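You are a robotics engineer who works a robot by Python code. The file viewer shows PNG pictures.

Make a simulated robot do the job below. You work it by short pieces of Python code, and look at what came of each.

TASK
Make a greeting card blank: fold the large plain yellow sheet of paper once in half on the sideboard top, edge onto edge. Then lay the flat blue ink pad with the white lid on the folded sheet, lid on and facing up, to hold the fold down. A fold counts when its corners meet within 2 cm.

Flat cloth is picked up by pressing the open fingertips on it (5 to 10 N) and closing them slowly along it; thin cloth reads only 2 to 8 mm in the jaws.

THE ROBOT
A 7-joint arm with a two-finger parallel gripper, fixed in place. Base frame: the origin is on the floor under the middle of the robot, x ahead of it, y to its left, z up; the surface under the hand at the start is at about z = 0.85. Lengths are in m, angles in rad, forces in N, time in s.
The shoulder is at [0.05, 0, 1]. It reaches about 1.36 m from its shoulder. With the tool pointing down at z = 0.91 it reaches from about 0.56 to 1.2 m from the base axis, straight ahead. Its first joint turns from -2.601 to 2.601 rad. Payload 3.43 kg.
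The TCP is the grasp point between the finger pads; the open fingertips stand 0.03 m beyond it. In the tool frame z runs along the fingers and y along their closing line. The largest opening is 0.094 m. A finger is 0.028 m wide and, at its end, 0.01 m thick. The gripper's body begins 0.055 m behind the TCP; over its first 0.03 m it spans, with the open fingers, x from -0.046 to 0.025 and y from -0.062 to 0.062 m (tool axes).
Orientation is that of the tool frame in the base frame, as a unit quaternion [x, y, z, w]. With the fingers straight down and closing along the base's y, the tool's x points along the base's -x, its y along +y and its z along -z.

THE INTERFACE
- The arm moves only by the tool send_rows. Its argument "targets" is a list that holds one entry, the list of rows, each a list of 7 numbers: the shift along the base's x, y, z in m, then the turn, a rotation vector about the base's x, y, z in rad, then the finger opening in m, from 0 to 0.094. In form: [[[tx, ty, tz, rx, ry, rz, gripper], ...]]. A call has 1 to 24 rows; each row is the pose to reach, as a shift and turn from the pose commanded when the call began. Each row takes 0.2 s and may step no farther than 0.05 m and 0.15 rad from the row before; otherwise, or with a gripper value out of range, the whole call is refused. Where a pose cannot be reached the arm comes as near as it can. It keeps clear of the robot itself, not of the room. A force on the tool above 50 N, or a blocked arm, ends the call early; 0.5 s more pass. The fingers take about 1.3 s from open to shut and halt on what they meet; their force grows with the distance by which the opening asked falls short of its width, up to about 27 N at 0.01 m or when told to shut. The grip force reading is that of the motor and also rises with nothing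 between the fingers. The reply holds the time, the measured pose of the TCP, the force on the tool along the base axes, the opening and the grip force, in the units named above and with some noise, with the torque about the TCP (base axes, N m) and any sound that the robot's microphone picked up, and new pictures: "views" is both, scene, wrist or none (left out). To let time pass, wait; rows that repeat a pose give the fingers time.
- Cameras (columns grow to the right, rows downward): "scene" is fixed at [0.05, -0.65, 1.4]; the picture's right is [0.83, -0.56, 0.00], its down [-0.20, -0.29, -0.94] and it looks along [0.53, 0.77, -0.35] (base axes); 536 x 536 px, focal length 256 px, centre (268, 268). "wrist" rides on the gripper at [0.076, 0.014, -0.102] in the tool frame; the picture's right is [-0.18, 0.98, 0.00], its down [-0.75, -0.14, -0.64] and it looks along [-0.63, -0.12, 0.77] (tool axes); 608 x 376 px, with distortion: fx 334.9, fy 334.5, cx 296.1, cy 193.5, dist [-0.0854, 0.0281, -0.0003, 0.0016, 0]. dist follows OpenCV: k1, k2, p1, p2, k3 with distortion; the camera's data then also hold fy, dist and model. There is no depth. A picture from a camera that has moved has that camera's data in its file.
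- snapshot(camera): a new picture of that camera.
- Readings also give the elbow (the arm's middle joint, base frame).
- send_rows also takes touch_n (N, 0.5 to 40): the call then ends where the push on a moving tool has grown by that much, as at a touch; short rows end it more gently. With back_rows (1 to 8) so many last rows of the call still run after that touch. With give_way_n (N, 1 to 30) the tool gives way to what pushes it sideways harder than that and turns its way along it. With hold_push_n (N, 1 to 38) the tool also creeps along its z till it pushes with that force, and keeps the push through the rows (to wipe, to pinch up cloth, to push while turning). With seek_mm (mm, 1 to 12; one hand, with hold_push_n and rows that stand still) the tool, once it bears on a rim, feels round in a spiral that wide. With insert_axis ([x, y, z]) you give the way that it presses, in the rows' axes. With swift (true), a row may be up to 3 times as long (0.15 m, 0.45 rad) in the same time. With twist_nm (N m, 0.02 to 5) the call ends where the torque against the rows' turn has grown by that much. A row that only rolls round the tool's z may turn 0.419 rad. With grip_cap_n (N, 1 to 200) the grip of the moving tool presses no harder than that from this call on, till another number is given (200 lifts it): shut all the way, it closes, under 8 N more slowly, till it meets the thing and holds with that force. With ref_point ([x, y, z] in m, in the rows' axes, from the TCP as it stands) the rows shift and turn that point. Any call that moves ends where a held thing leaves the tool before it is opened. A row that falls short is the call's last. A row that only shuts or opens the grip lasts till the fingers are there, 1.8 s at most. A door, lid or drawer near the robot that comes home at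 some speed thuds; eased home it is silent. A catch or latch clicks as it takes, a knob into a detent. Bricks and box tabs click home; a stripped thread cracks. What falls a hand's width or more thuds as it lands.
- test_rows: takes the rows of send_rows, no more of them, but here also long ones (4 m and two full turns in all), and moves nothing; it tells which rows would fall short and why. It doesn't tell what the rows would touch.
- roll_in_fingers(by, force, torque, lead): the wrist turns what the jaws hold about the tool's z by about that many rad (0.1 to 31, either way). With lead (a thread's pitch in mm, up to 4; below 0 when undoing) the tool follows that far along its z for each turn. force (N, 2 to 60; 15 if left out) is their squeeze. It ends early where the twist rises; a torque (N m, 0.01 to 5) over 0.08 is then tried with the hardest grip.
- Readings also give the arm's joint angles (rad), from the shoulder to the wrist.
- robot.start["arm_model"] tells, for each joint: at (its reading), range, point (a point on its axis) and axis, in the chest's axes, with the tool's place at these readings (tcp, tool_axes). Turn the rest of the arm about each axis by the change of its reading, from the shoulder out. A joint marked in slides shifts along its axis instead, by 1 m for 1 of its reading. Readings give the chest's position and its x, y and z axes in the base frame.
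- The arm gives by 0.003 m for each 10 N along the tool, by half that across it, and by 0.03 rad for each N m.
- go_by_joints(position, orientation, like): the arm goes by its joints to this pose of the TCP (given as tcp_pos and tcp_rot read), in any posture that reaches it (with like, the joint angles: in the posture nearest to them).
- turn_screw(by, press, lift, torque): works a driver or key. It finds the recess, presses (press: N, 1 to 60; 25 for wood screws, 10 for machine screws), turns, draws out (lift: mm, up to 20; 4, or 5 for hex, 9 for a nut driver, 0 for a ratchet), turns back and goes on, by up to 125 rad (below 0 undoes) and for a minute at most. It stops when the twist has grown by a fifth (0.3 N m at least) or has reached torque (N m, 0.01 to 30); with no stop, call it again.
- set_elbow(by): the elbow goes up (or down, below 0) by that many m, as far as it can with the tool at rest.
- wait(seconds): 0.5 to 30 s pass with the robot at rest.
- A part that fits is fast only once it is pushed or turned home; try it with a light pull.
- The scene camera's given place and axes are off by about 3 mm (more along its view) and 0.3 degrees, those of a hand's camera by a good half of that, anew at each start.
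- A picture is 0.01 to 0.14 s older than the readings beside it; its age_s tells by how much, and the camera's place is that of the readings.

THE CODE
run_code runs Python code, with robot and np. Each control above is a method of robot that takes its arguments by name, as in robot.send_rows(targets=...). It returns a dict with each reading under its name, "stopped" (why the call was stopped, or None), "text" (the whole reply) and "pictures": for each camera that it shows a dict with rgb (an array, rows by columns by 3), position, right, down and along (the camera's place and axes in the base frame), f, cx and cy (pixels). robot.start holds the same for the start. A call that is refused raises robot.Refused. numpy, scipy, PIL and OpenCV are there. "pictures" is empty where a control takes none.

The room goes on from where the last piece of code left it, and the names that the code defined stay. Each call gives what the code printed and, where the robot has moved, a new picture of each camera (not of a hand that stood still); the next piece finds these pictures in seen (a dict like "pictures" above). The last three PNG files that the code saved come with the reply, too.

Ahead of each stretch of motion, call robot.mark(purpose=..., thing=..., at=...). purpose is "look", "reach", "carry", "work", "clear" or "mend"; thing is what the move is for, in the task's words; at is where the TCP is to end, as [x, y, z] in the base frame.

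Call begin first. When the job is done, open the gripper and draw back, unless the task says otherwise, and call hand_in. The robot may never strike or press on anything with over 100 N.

Request:
begin()

```text
The code runs in /workdir/runs/start0.
time_s: 0.0
tcp_pos: [0.5685, 0.8074, 1.1323]
tcp_rot: [0.0, 1.0, 0.0, -0.001]
contact_force: [0.1, -0.4, 0.0]
torque: [0.03, 0.01, -0.02]
width: 0.0941
grip_force: 0.1
joint angles: [-1.0, 1.904, 0.251, 0.264, 0.0, -1.904, 1.0]
elbow: [0.5183, 0.7289, 1.3004]
chest position: [-0.0004, 0.0003, 0.9998]
chest axes: [[1.0, -0.0002, 0.0], [0.0002, 1.0, 0.0], [0.0, 0.0, 1.0]]
at 0 s; pictures: scene, wrist
```

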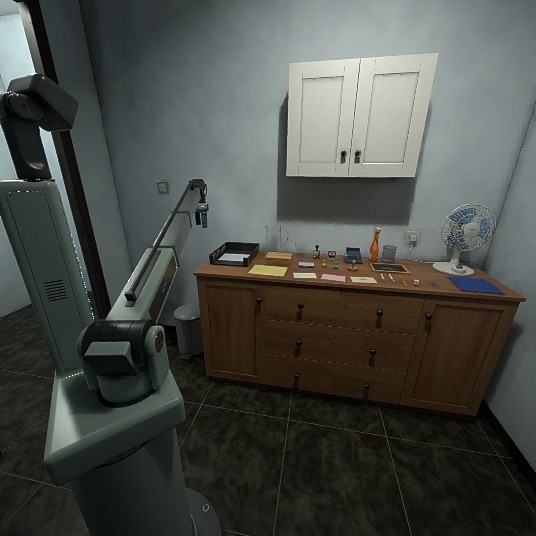

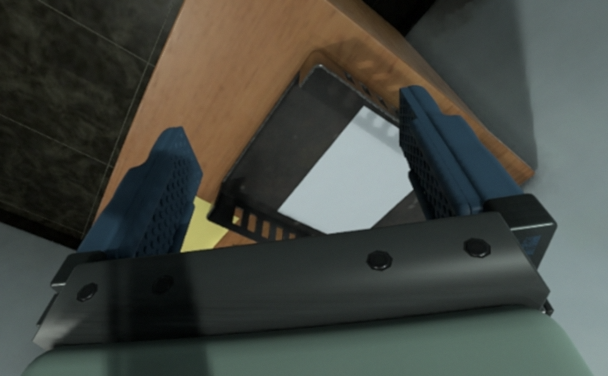

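```python
import numpy as np, cv2
from PIL import Image
s=robot.start
for k,v in s.items():
    if k!='pictures': print(k,':',v)
for c,p in s['pictures'].items():
    print(c,{k:(v if k!='rgb' else v.shape) for k,v in p.items()})
im=Image.fromarray(s['pictures']['scene']['rgb'])
im.crop((185,215,365,305)).resize((1440,720),Image.LANCZOS).save('a.png')
im.crop((340,215,530,310)).resize((1440,720),Image.LANCZOS).save('b.png')
```

```text
stopped : None
text : time_s: 0.0
tcp_pos: [0.5685, 0.8074, 1.1323]
tcp_rot: [0.0, 1.0, 0.0, -0.001]
contact_force: [0.1, -0.4, 0.0]
torque: [0.03, 0.01, -0.02]
width: 0.0941
grip_force: 0.1
joint angles: [-1.0, 1.904, 0.251, 0.264, 0.0, -1.904, 1.0]
elbow: [0.5183, 0.7289, 1.3004]
chest position: [-0.0004, 0.0003, 0.9998]
chest axes: [[1.0, -0.0002, 0.0], [0.0002, 1.0, 0.0], [0.0, 0.0, 1.0]]
time_s : 0.0
tcp_pos : [0.5685, 0.8074, 1.1323]
tcp_rot : [0.0, 1.0, 0.0, -0.001]
contact_force : [0.1, -0.4, 0.0]
torque : [0.03, 0.01, -0.02]
width : 0.0941
grip_force : 0.1
joint angles : [-1.0, 1.904, 0.251, 0.264, 0.0, -1.904, 1.0]
elbow : [0.5183, 0.7289, 1.3004]
chest position : [-0.0004, 0.0003, 0.9998]
chest axes : [[1.0, -0.0002, 0.0], [0.0002, 1.0, 0.0], [0.0, 0.0, 1.0]]
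arm_model : {'at': [-1.00007, 1.90485, 0.25185, 0.26389, -0.00035, -1.9045, 0.99938], 'range': [[-2.56563, 2.56563], [0.66323, 2.40855], [0.0, 0.33161], [0.0, 0.33161], [-2.86234, 2.86234], [-2.00713, 2.00713], [-3.00197, 3.00197]], 'point': [[0.05, 0.0, -0.13], [0.05, 0.0, 0.0], [0.3724, 0.5023, 0.2071], [0.5173, 0.728, 0.3002], [0.5173, 0.728, 0.3002], [0.5683, 0.8075, 0.333], [0.5683, 0.8075, 0.268]], 'axis': [[0.0, 0.0, -1.0], [0.8416, -0.5402, 0.0], [0.5103, 0.795, 0.3278], [0.5103, 0.795, 0.3278], [0.5103, 0.795, 0.3278], [0.8415, -0.5403, 0.0003], [0.0004, 0.0, -1.0]], 'slides': [False, False, True, True, False, False, False], 'tcp': [0.5684, 0.8075, 0.133], 'tool_axes': [[-1.0, -0.0006, -0.0004], [-0.0006, 1.0, 0.0], [0.0004, 0.0, -1.0]]}
scene {'position': array([ 0.05, -0.65,  1.4 ]), 'right': array([ 0.8266, -0.5627,  0.    ]), 'down': array([-0.1966, -0.2888, -0.937 ]), 'along': array([ 0.5273,  0.7746, -0.3493]), 'f': 256.4, 'cx': 268.0, 'cy': 268.0, 'age_s': 0.076, 'rgb': (536, 536, 3)}
wrist {'position': array([0.4939, 0.8204, 1.2361]), 'right': array([0.1831, 0.9831, 0.0014]), 'down': array([ 0.753 , -0.1412,  0.6427]), 'along': array([ 0.6321, -0.1166, -0.7661]), 'f': 334.9, 'cx': 296.1, 'cy': 193.5, 'fy': 334.5, 'dist': array([-0.0854,  0.0281, -0.0003,  0.0016,  0.    ]), 'model': 'radial', 'age_s': 0.021, 'rgb': (376, 608, 3)}
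at 0 s; pictures: a.png, b.png
```

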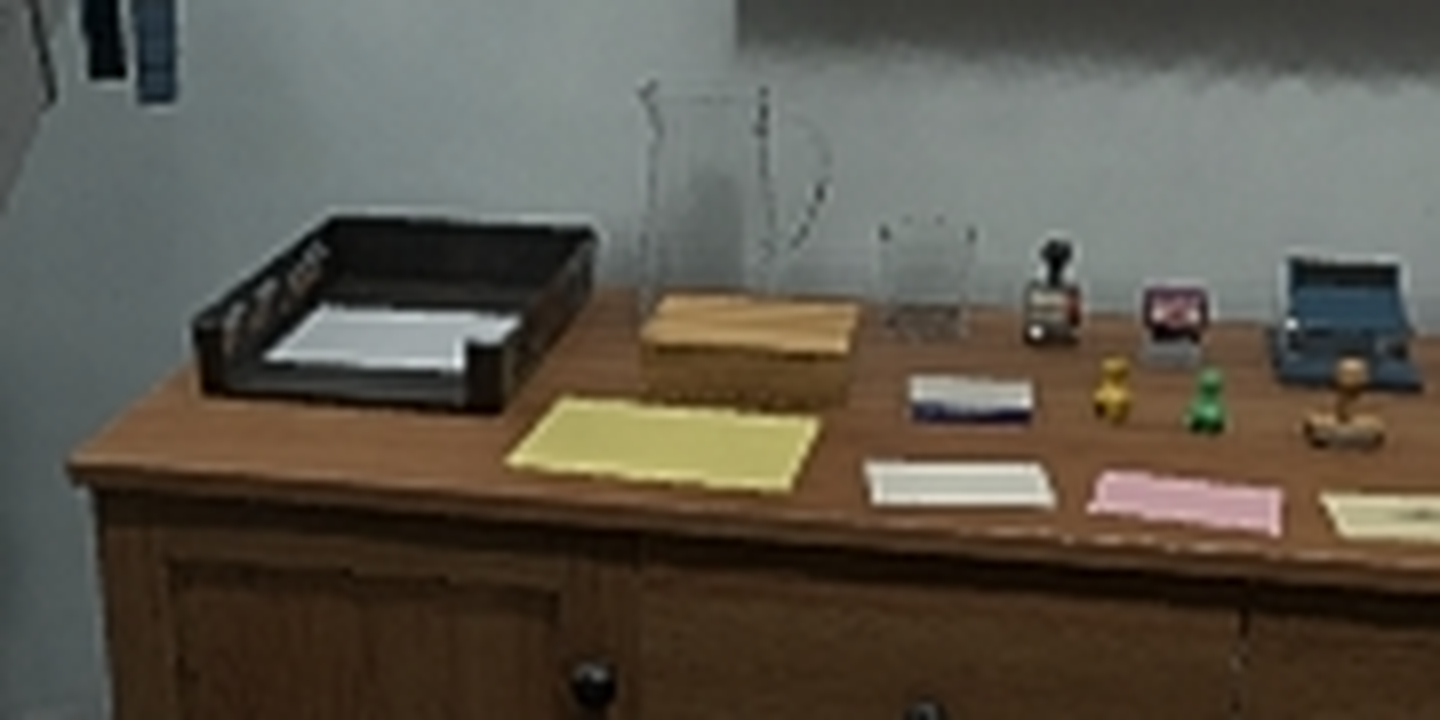

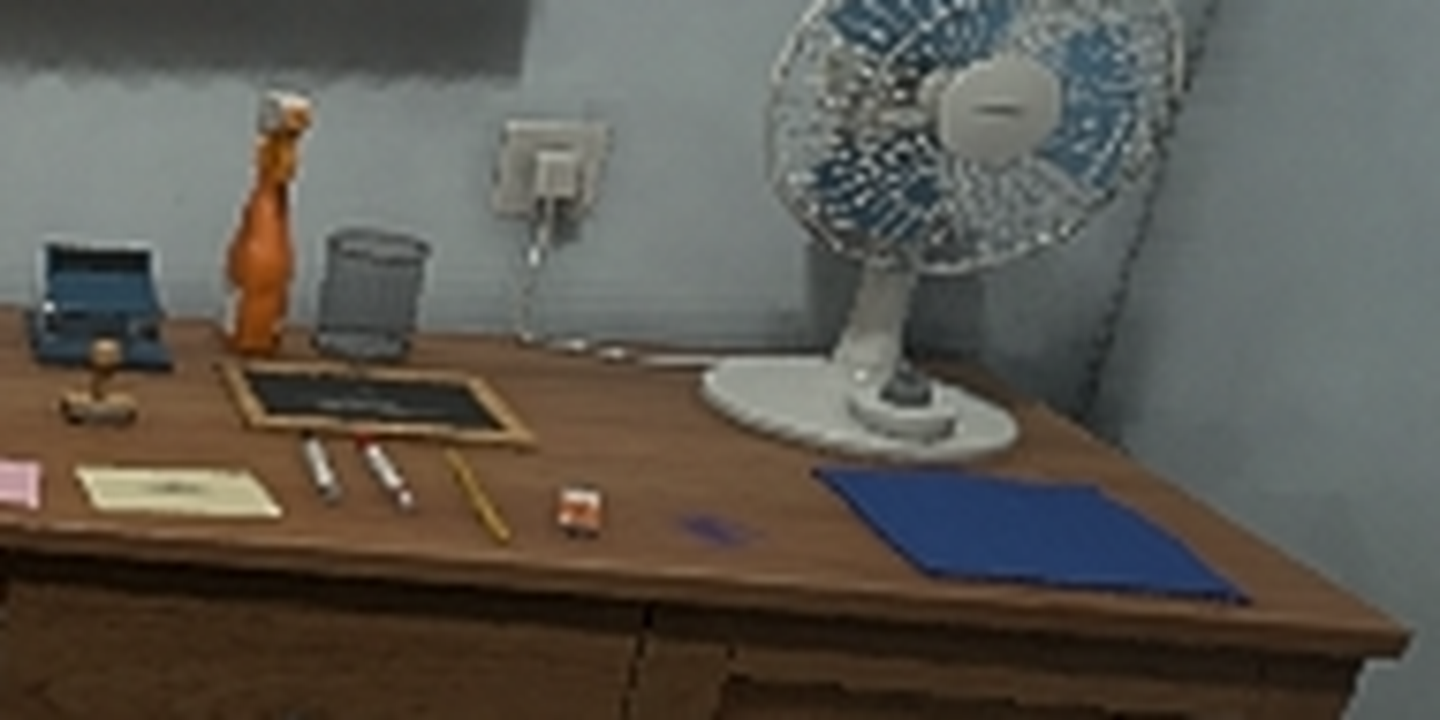

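```python
from scipy.spatial.transform import Rotation as R
def ray(p,u,v):
    if 'dist' in p:
        K=np.array([[p['f'],0,p['cx']],[0,p['fy'],p['cy']],[0,0,1]])
        x,y=cv2.undistortPointsIter(np.array([[[u,v]]],float),K,np.array(p['dist'],float),None,None,(3,50,1e-9))[0,0]
    else:
        x,y=(u-p['cx'])/p['f'],(v-p['cy'])/p['f']
    d=np.array(p['along'])+x*np.array(p['right'])+y*np.array(p['down'])
    return d/np.linalg.norm(d)
def onz(p,u,v,z=0.85):
    d=ray(p,u,v); o=np.array(p['position']); return o+d*(z-o[2])/d[2]
def proj(p,P):
    P=np.atleast_2d(np.array(P,float))-np.array(p['position'])
    c=np.stack([P@p['right'],P@p['down'],P@p['along']],1)
    x,y=c[:,0]/c[:,2],c[:,1]/c[:,2]
    if 'dist' in p:
        k1,k2,p1,p2,k3=p['dist']; r2=x*x+y*y; g=1+k1*r2+k2*r2*r2+k3*r2**3
        x,y=x*g+2*p1*x*y+p2*(r2+2*x*x), y*g+p1*(r2+2*y*y)+2*p2*x*y
    return np.stack([p['f']*x+p['cx'],p.get('fy',p['f'])*y+p['cy']],1)
def avg(cam,n=8):
    L=[robot.snapshot(camera=cam)['pictures'][cam] for i in range(n)]
    p=dict(L[-1]); p['rgb']=np.mean([l['rgb'].astype(float) for l in L],0).round().astype(np.uint8)
    for k in ('position','right','down','along'): p[k]=np.mean([l[k] for l in L],0)
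    return p
def ortho(p,x0,x1,y0,y1,z=0.85,res=0.001,grid=0.05):
    xs=np.arange(x0,x1,res); ys=np.arange(y1,y0,-res)
    X,Y=np.meshgrid(xs,ys); P=np.stack([X.ravel(),Y.ravel(),np.full(X.size,z)],1)
    uv=proj(p,P).astype(np.float32)
    o=cv2.remap(p['rgb'],uv[:,0].reshape(X.shape),uv[:,1].reshape(X.shape),cv2.INTER_CUBIC)
    o=np.ascontiguousarray(o)
    if grid:
        for gx in np.arange(np.ceil(x0/grid)*grid,x1,grid):
            i=int(round((gx-x0)/res)); o[::4,min(i,o.shape[1]-1)]=(0,255,255); cv2.putText(o,'%.2f'%gx,(i+2,12),0,0.4,(255,255,255),1)
        for gy in np.arange(np.ceil(y0/grid)*grid,y1,grid):
            j=int(round((y1-gy)/res)); o[min(j,o.shape[0]-1),::4]=(0,255,255); cv2.putText(o,'%.2f'%gy,(2,j-2),0,0.4,(255,255,255),1)
    return o
S0=avg('scene',10); W0=avg('wrist',4)
Image.fromarray(S0['rgb']).crop((235,235,335,295)).resize((1500,900),Image.BICUBIC).save('a.png')
Image.fromarray(ortho(S0,0.3,1.4,0.0,1.1)).save('b.png')
Image.fromarray(ortho(W0,0.3,1.4,0.0,1.1)).save('c.png')
for n,(u,v) in dict(FL=(185+507/8,215+461/8),FR=(185+790/8,215+492/8),BR=(185+822/8,215+418/8),BL=(185+560/8,215+397/8),tabFL=(185+68/8,215+461/8),tabFR=(340+1410/7.58,215+632/7.58)).items():
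    print(n,onz(S0,u-.5,v-.5))
```

```text
FL [0.74321845 0.5788624  0.85      ]
FR [0.8786709  0.41374848 0.85      ]
BR [0.99181835 0.5206744  0.85      ]
BL [0.84880866 0.67698843 0.85      ]
tabFL [0.47618448 0.76064321 0.85      ]
tabFR [ 1.65097606 -0.43911169  0.85      ]
at 0 s; pictures: a.png, b.png, c.png
```

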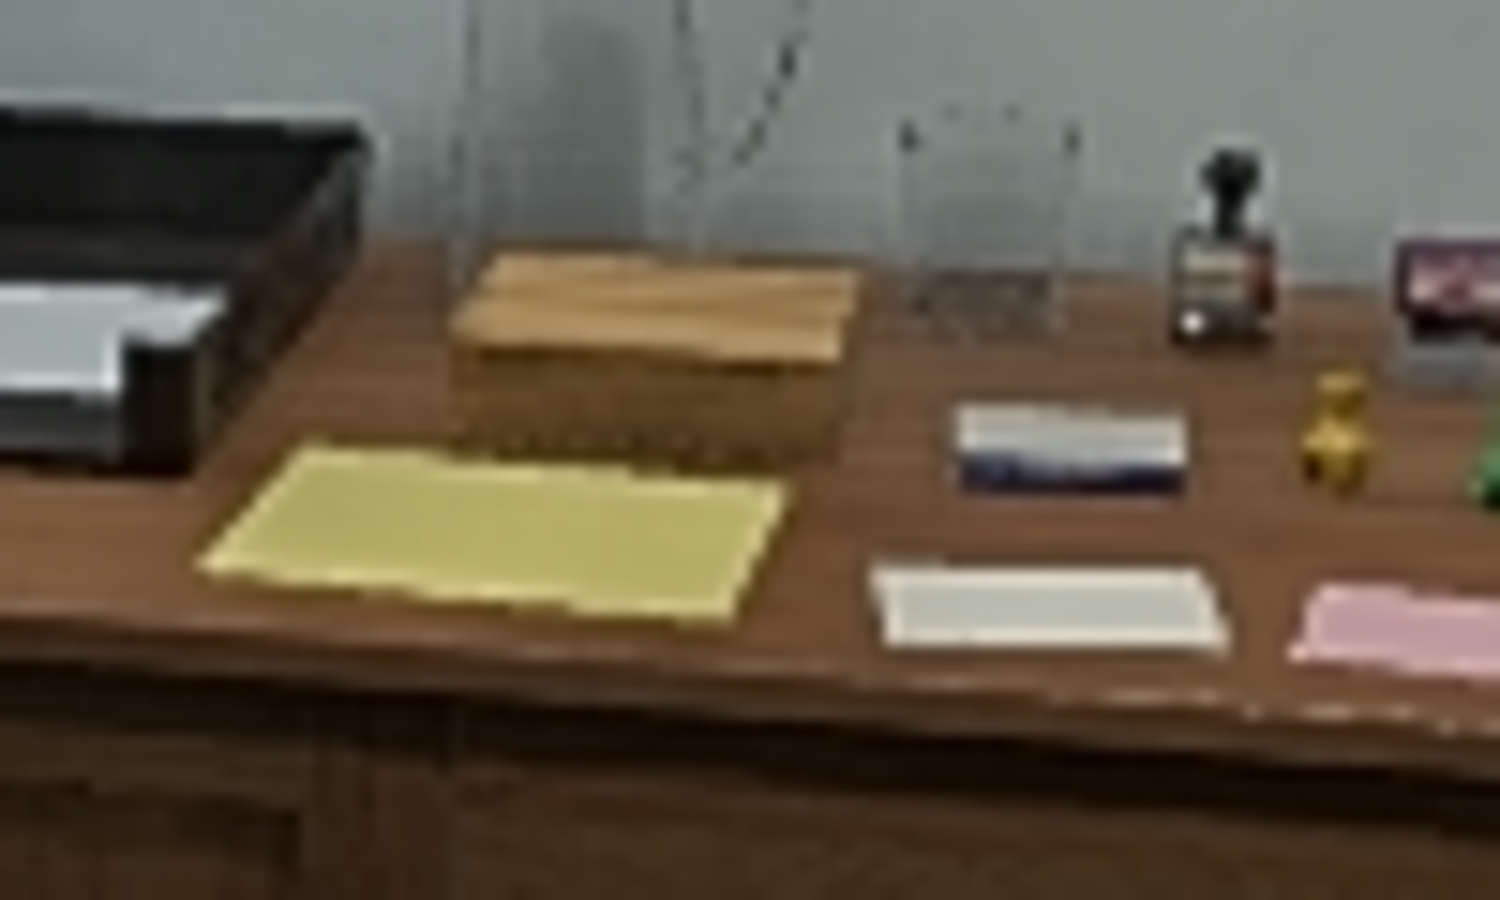

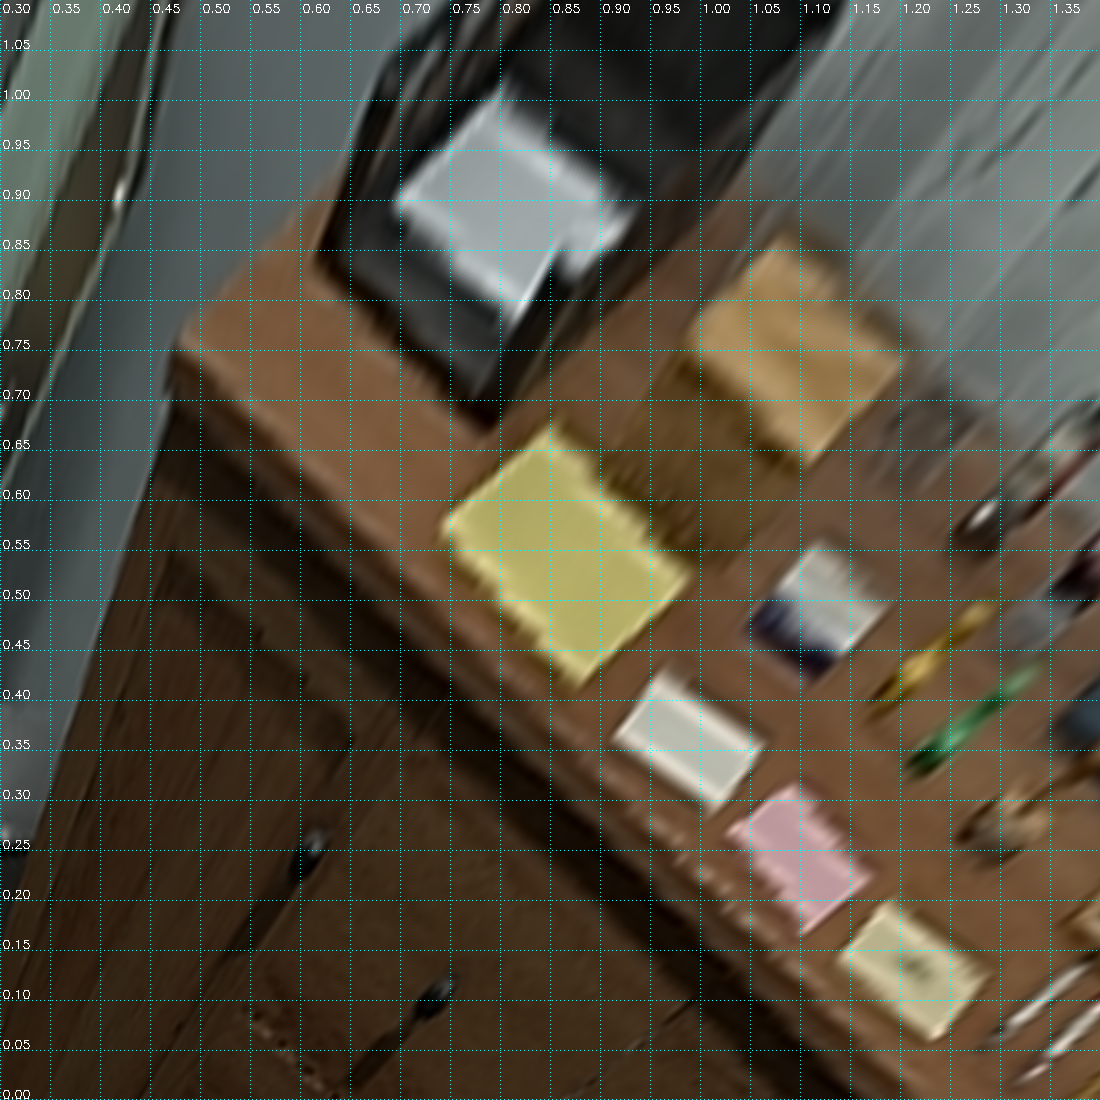

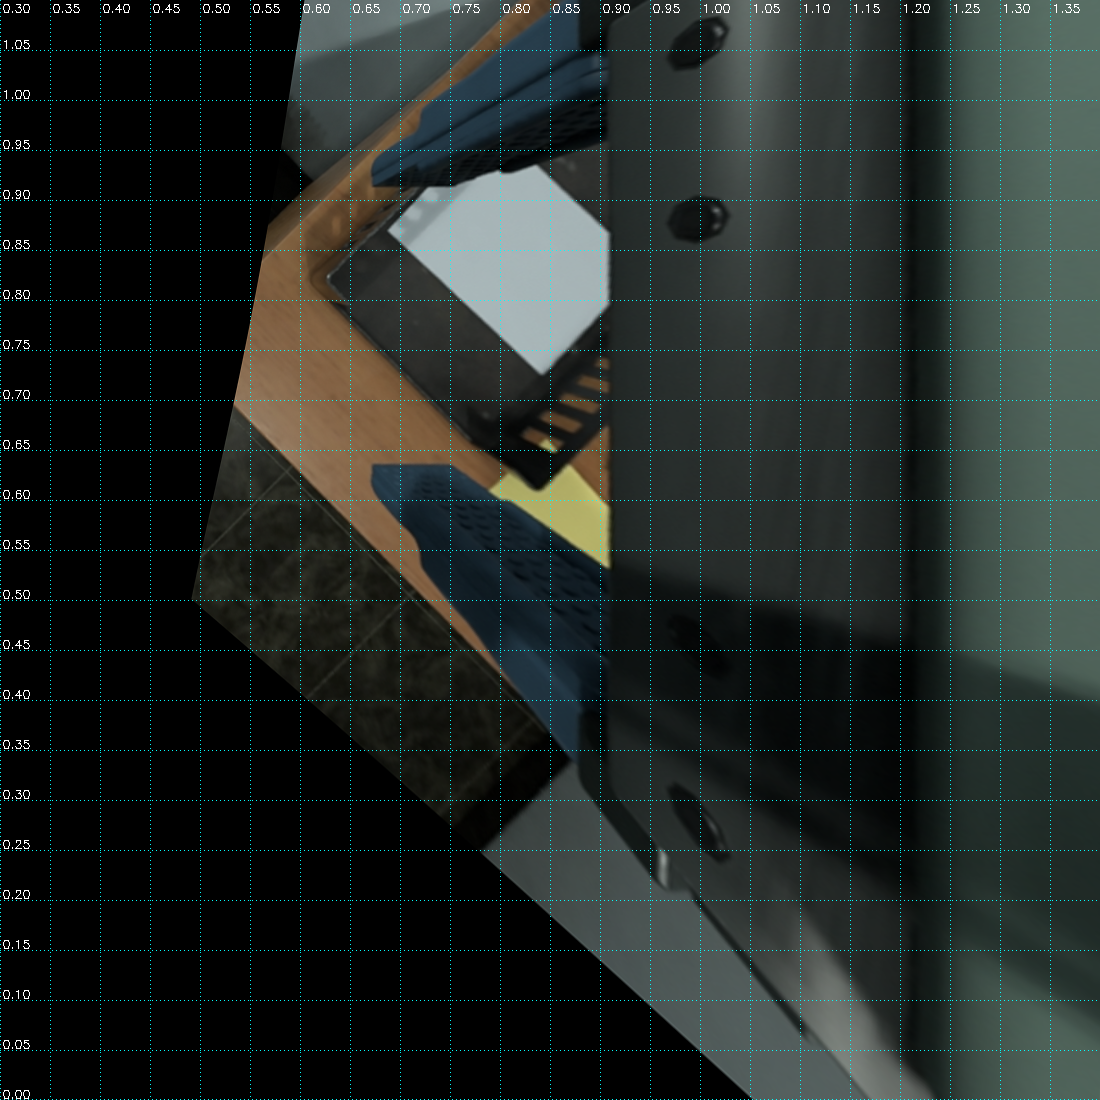

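```python
from scipy.spatial.transform import Slerp
np.set_printoptions(precision=4,suppress=True)
CMD={'p':np.array(s['tcp_pos']),'R':R.from_quat([0,1,0,0]),'g':0.094}
def Rdown(az):  # fingers down, tool -x along azimuth az
    return R.from_rotvec([0,0,az])*R.from_quat([0,1,0,0])
def show(r):
    print({k:r.get(k) for k in ('time_s','tcp_pos','tcp_rot','contact_force','torque','width','grip_force','joint angles','stopped')})
def rows_of(poses):
    return [[*map(float,p-CMD['p']),*map(float,(Rr*CMD['R'].inv()).as_rotvec()),float(np.clip(g,0,0.094))] for p,Rr,g in poses]
def send(poses,**kw):
    r=None
    for i in range(0,len(poses),24):
        ch=poses[i:i+24]
        r=robot.send_rows(targets=[rows_of(ch)],**kw)
        if r['stopped']:
            CMD.update(p=np.array(r['tcp_pos']),R=R.from_quat(r['tcp_rot']),g=ch[-1][2]); print(r['text']); return r
        CMD.update(p=np.array(ch[-1][0]),R=ch[-1][1],g=ch[-1][2])
    show(r); return r
def path(wps,step=0.04,rstep=0.12,ease=True,smooth=True):
    # wps: list of (p,R,g); rounded corners, eased ends
    W=[(CMD['p'],CMD['R'],CMD['g'])]+[(np.array(p,float),Rr,g) for p,Rr,g in wps]
    c=[0]
    for a,b in zip(W[:-1],W[1:]):
        c.append(c[-1]+max(np.linalg.norm(b[0]-a[0])/step,(b[1]*a[1].inv()).magnitude()/rstep,1e-3))
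    c=np.array(c); T=c[-1]
    n=max(1,int(np.ceil(T)))
    if ease and n>=2:
        w=np.ones(n+1); w[0]=w[-1]=0.5
    else: w=np.ones(n)
    t=np.minimum(np.cumsum(w)/w.sum()*T,T)
    sl=Slerp(c,R.concatenate([x[1] for x in W]))
    P=np.array([x[0] for x in W]); G=np.array([x[2] for x in W])
    f=lambda tt: np.array([np.interp(tt,c,P[:,k]) for k in range(3)])
    out=[]
    for tt in t:
        h=min(0.8,tt,T-tt) if smooth else 0
        p=np.mean([f(tt+d*h) for d in (-1,-.5,0,.5,1)],0)
        out.append((p,sl(tt),float(np.interp(tt,c,G))))
    return out
az=np.radians(41)
V=np.array([np.cos(az),np.sin(az),0]); U=np.array([np.sin(az),-np.cos(az),0]); Z=np.array([0,0,1.])
C=np.array([0.865,0.547,0.85])
tgt=C-0.07*V+0.17*Z
ps=path([(tgt,Rdown(az),0.094)])
print(robot.test_rows(targets=[rows_of(ps)])['text'])
robot.mark(purpose='reach',thing='large plain yellow sheet of paper',at=tgt.tolist())
r=send(ps)
W1=avg('wrist',6)
Image.fromarray(W1['rgb']).resize((1520,940),Image.BICUBIC).save('a.png')
Image.fromarray(ortho(W1,0.68,1.18,0.3,0.8,res=0.0005)).save('b.png')
```

```text
every row is in reach
{'time_s': 2.9, 'tcp_pos': [0.8119, 0.5022, 1.0193], 'tcp_rot': [-0.352, 0.936, 0.002, 0.002], 'contact_force': [-0.3, -0.4, -0.3], 'torque': [-0.01, -0.02, -0.02], 'width': 0.0941, 'grip_force': 0.2, 'joint angles': [-0.581, 1.806, 0.213, 0.223, 0.002, -1.803, -0.134], 'stopped': None}
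at 3 s; pictures: scene, wrist, a.png, b.png
```

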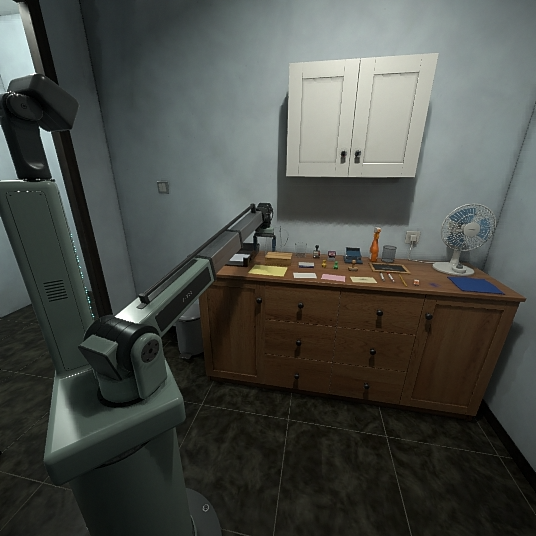

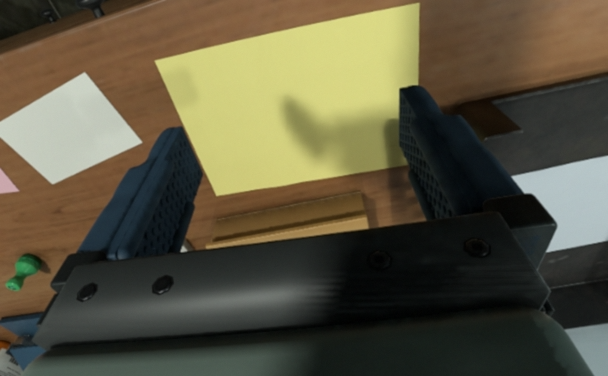

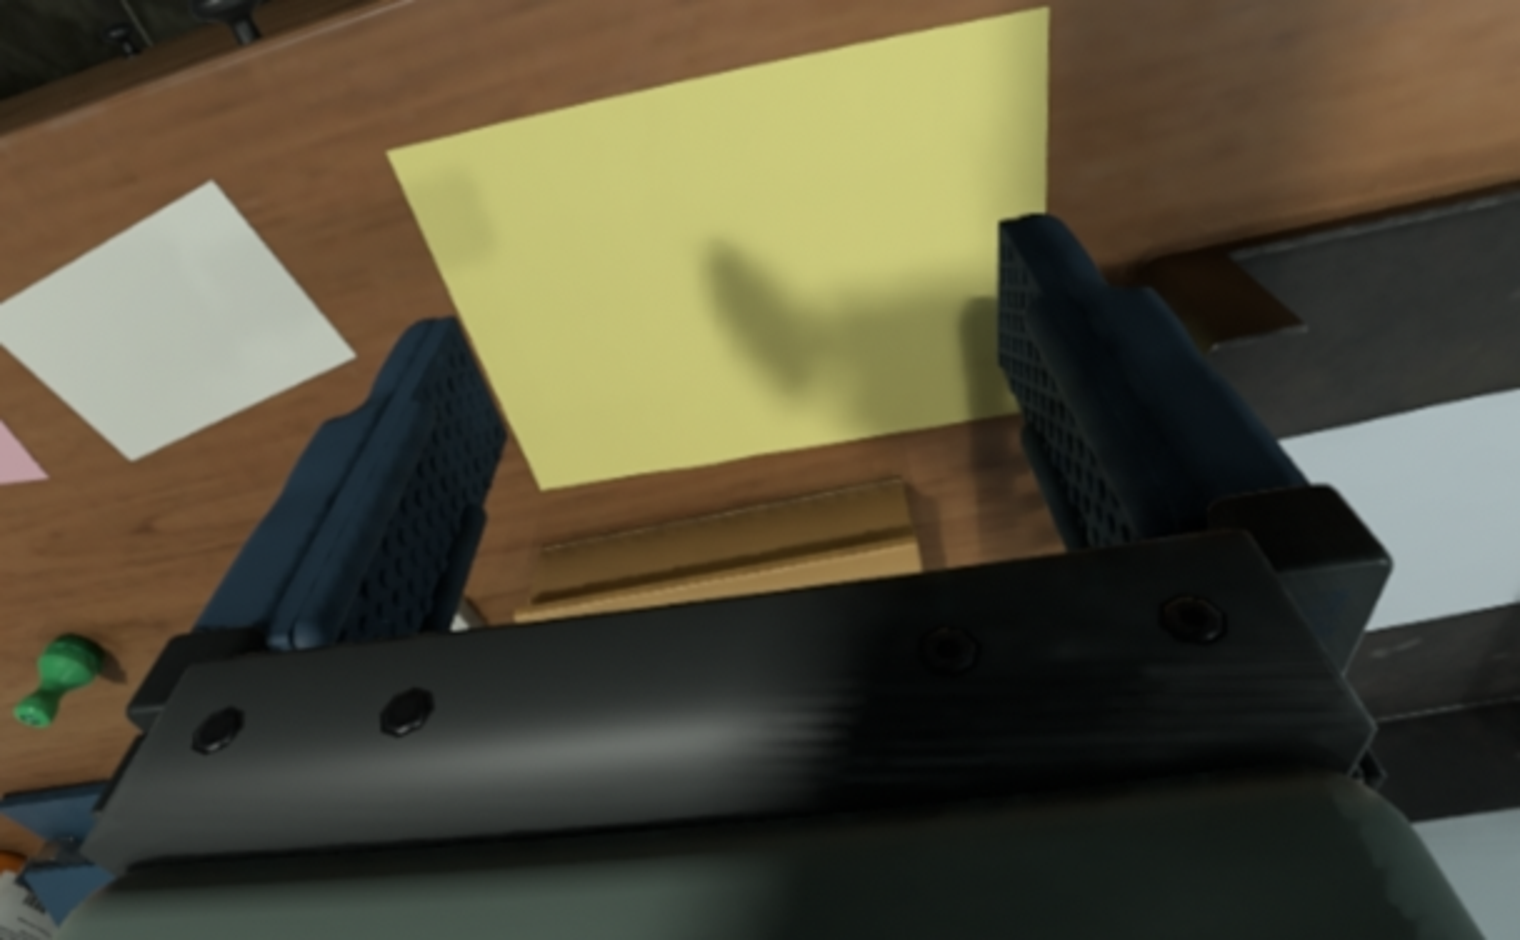

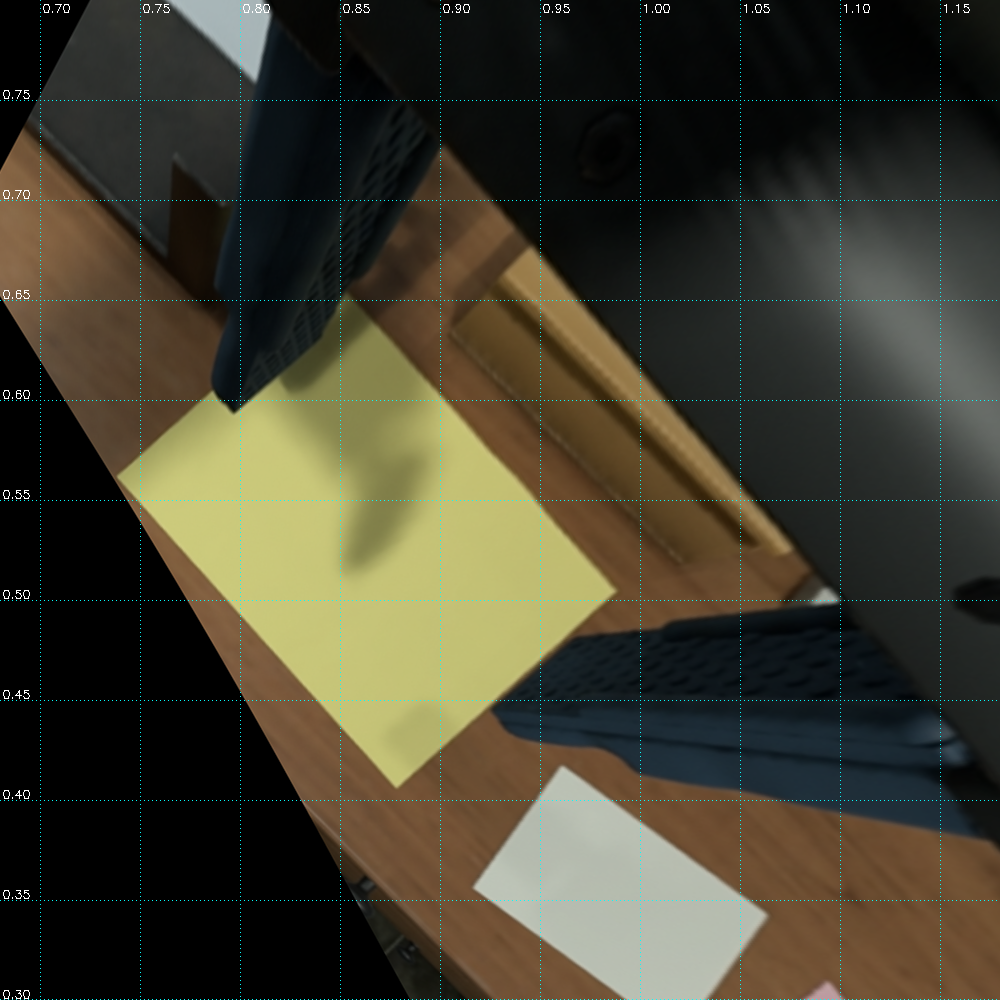

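```python
def px(p,u,v,sc=2.5,z=0.85): return onz(p,u/sc-.5,v/sc-.5,z)
FR=px(W1,387,151);FL=px(W1,1049,7);BR=px(W1,541,490)
print(FR,FL,BR,np.linalg.norm(FR-FL),np.linalg.norm(FR-BR))
print('az long',np.degrees(np.arctan2(*(FR-FL)[[1,0]])),'az short',np.degrees(np.arctan2(*(BR-FR)[[1,0]])))
e1=px(W1,5,143);e2=px(W1,400,3);print(e1,e2,np.degrees(np.arctan2(*(e1-e2)[[1,0]])))
e3=onz(W0,180,5);e4=onz(W0,105,190);print(e3,e4,np.degrees(np.arctan2(*(e4-e3)[[1,0]])),np.degrees(np.arctan2(*(e1-e3)[[1,0]])))
g=W1['rgb'].astype(float)
c=np.clip((g[0:210,140:440]-[160,160,80])*5,0,255).astype(np.uint8)
Image.fromarray(c).resize((1500,1050),Image.BICUBIC).save('a.png')
Image.fromarray(W1['rgb']).crop((190,140,420,230)).resize((1610,630),Image.BICUBIC).save('b.png')
Image.fromarray(W1['rgb']).crop((0,0,230,100)).resize((1610,700),Image.BICUBIC).save('c.png')
```

```text
[0.8776 0.4062 0.85  ] [0.7381 0.562  0.85  ] [0.9878 0.5045 0.85  ] 0.20914282670724288 0.1476442666197684
az long -48.14494959159594 az short 41.72974172214661
[0.9373 0.292  0.85  ] [0.8329 0.3971 0.85  ] -45.16288585180626
[0.5367 0.6892 0.85  ] [0.7516 0.4747 0.85  ] -44.94739295720878 -44.753872160141725
at 3 s; pictures: a.png, b.png, c.png
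```

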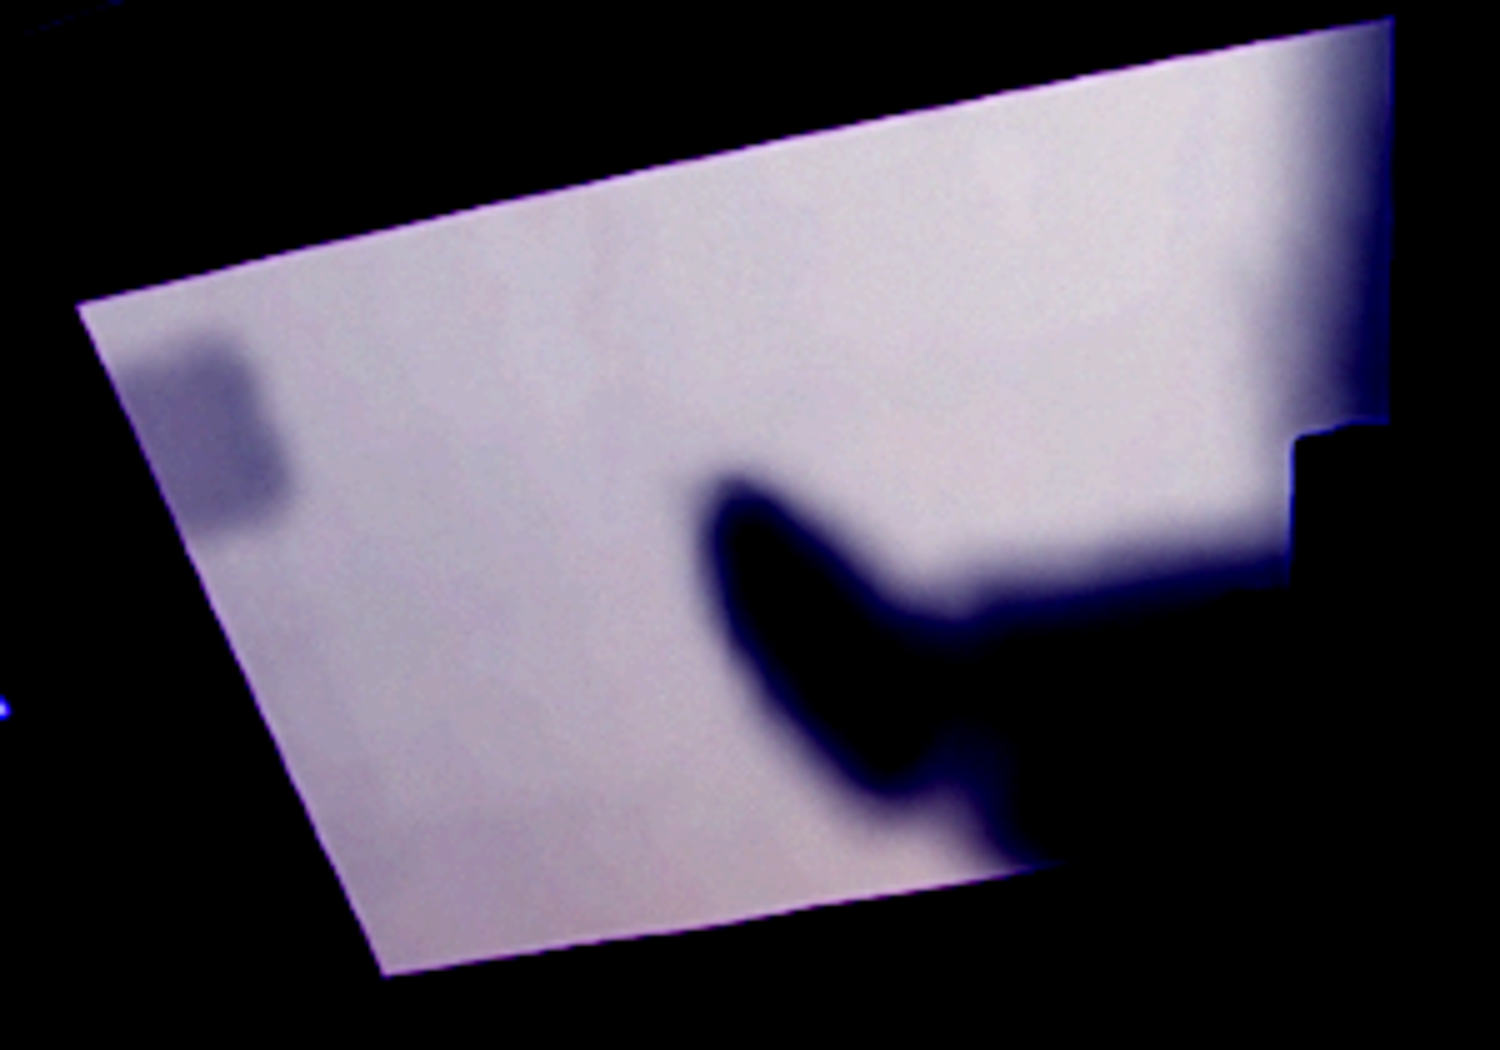

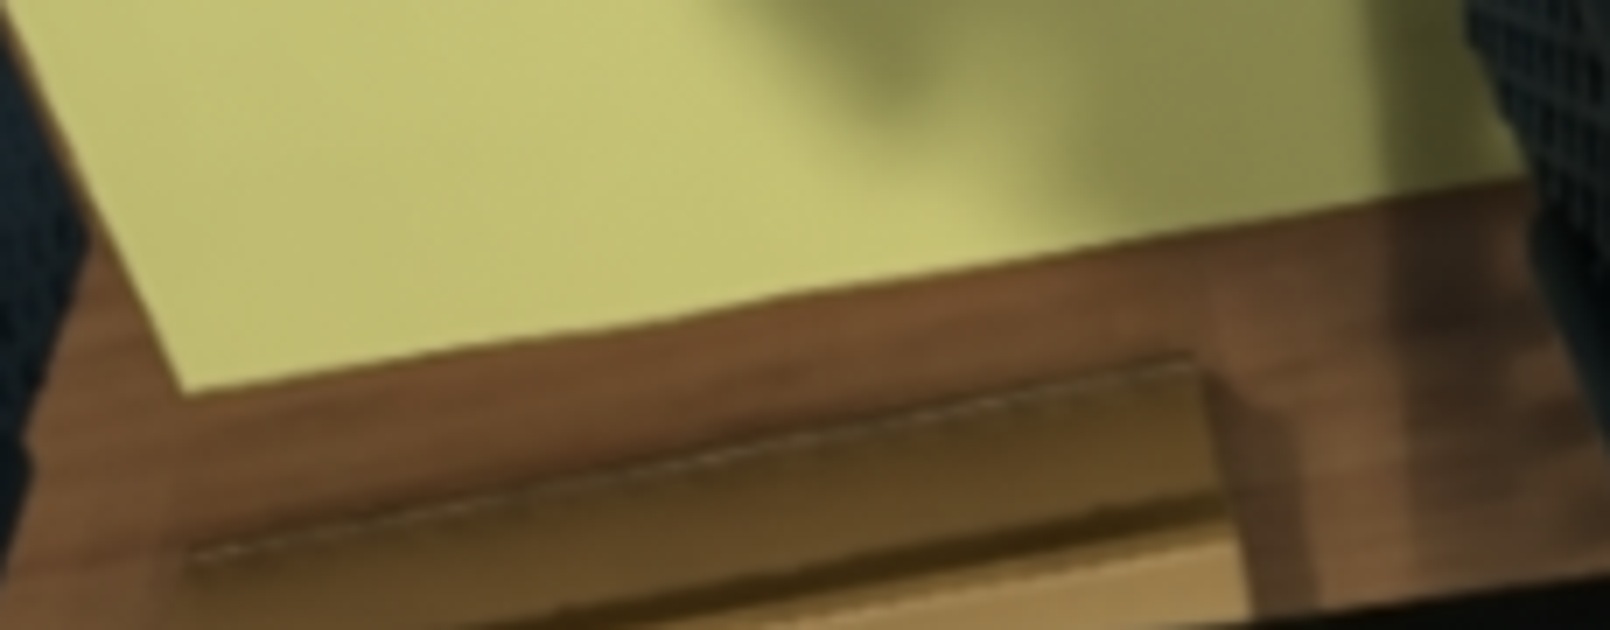

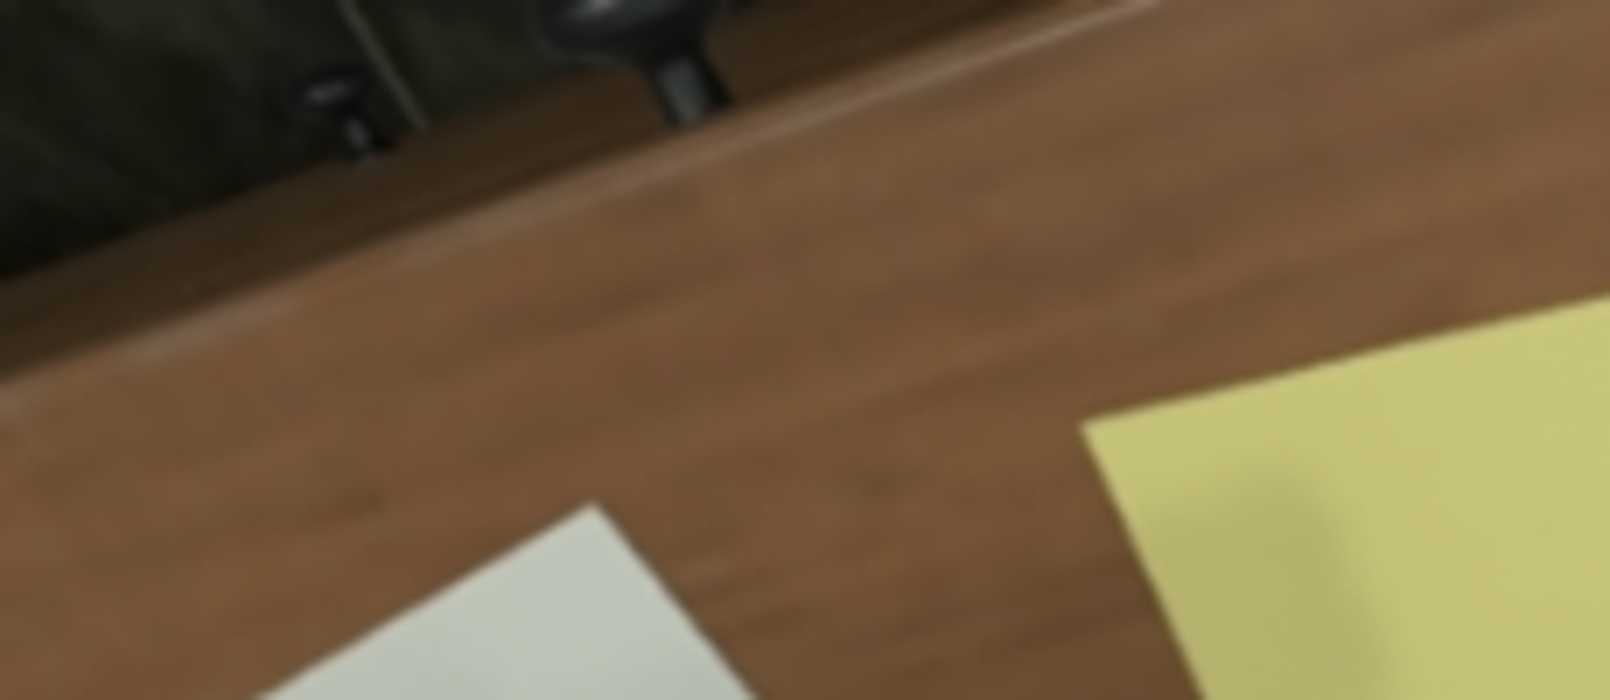

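```python
from scipy.ndimage import map_coordinates
W1=avg('wrist',16)
BL=FL+BR-FR
def trace(p,A,B,n=200,w=0.004):
    d=(B-A)/np.linalg.norm(B-A); nn=np.cross(Z,d); out=[]
    ts=np.linspace(-w,w,81)
    for a in np.linspace(0.02,0.98,n):
        P=A+a*(B-A)+ts[:,None]*nn
        uv=proj(p,P); val=map_coordinates(p['rgb'][:,:,1].astype(float),[uv[:,1],uv[:,0]],order=1)
        lo,hi=val[:12].mean(),val[-12:].mean()
        fr=np.clip((val-lo)/(hi-lo),0,1).mean()
        out.append((a*np.linalg.norm(B-A),w-2*w*fr))
    return np.array(out)
img=np.full((900,1300,3),255,np.uint8)
for k,(A,B) in enumerate([(FL,FR),(BL,BR),(FL,BL),(FR,BR)]):
    t=trace(W1,A,B)
    m=np.median(t[:,1])
    cv2.line(img,(0,110+220*k),(1300,110+220*k),(200,200,200))
    for a,e in t: cv2.circle(img,(int(a*6000),int(110+220*k-np.clip(e-m,-.001,.001)*100000)),2,(0,0,0),-1)
    print(k,m)
Image.fromarray(img).save('a.png')
```

```text
0 -8.763760055374627e-05
1 3.761110138051195e-05
2 -5.834632503382269e-05
3 -0.00043746929801606214
at 3 s; pictures: a.png
```

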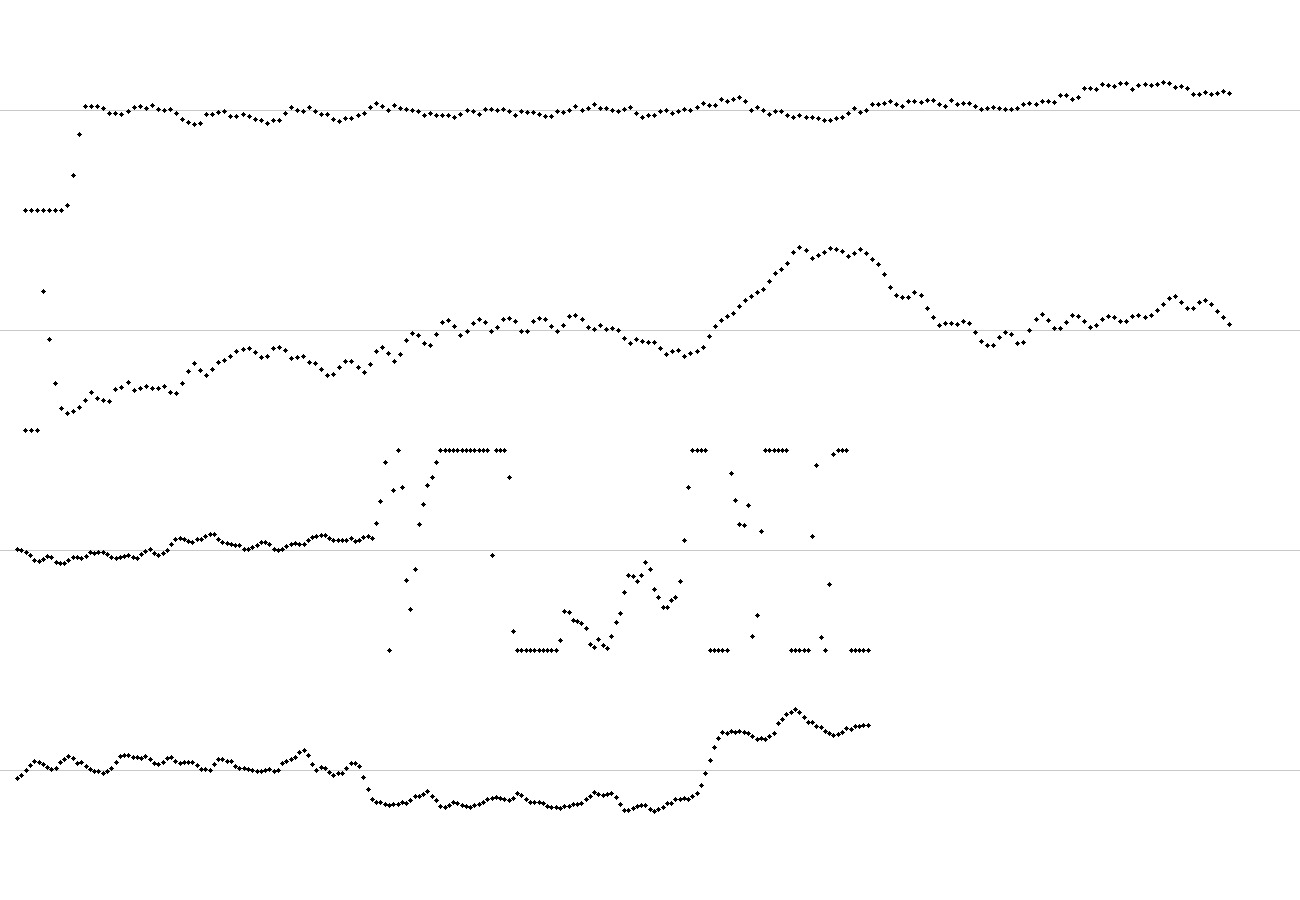

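```python
az=np.radians(41.8)
V=np.array([np.cos(az),np.sin(az),0]); U=np.array([np.sin(az),-np.cos(az),0])
C=(FL+BR)/2; print(C)
tgt=C+0.036*Z
ps=path([(C+0.085*Z-0.005*V,Rdown(az),0.094),(tgt,Rdown(az),0.094)],step=0.035)
robot.mark(purpose='reach',thing='large plain yellow sheet of paper',at=(C+0.03*Z).tolist())
r=send(ps)
def orthoUV(p,u0,u1,v0,v1,z=0.85,res=0.0004,grid=0.02):
    us=np.arange(u0,u1,res); vs=np.arange(v1,v0,-res)
    A,B=np.meshgrid(us,vs); P=C*[1,1,0]+A.reshape(-1,1)*U+B.reshape(-1,1)*V+z*Z
    uv=proj(p,P).astype(np.float32)
    o=np.ascontiguousarray(cv2.remap(p['rgb'],uv[:,0].reshape(A.shape),uv[:,1].reshape(A.shape),cv2.INTER_CUBIC))
    for gx in np.arange(np.ceil(u0/grid)*grid,u1,grid):
        i=int(round((gx-u0)/res)); o[::5,min(i,o.shape[1]-1)]=(0,200,255); cv2.putText(o,'%d'%round(gx*1000),(i+2,12),0,0.4,(255,255,255),1)
    for gy in np.arange(np.ceil(v0/grid)*grid,v1,grid):
        j=int(round((v1-gy)/res)); o[min(j,o.shape[0]-1),::5]=(0,200,255); cv2.putText(o,'%d'%round(gy*1000),(2,j-2),0,0.4,(255,255,255),1)
    return o
def uvz(P): d=np.array(P)-C; return np.array([d@U,d@V,d[2]])
def W(u,v,h): return C+u*U+v*V+h*Z
def look(box=(225,225,325,295)):
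    w=avg('wrist',4); sc=avg('scene',6)
    Image.fromarray(w['rgb']).resize((1216,752),Image.BICUBIC).save('a.png')
    Image.fromarray(sc['rgb']).crop(box).resize(((box[2]-box[0])*12,(box[3]-box[1])*12),Image.BICUBIC).save('b.png')
    return w,sc
W2,S2=look()
Image.fromarray(orthoUV(W2,-0.2,0.2,-0.13,0.15)).save('c.png')
```

```text
[0.8629 0.5333 0.85  ]
{'time_s': 4.5, 'tcp_pos': [0.8621, 0.533, 0.8862], 'tcp_rot': [-0.358, 0.934, 0.001, 0.002], 'contact_force': [-0.3, 0.4, 0.1], 'torque': [0.04, 0.03, -0.02], 'width': 0.0941, 'grip_force': 0.0, 'joint angles': [-0.579, 1.658, 0.232, 0.243, 0.002, -1.656, -0.152], 'stopped': None}
at 4 s; pictures: scene, wrist, a.png, b.png, c.png
```

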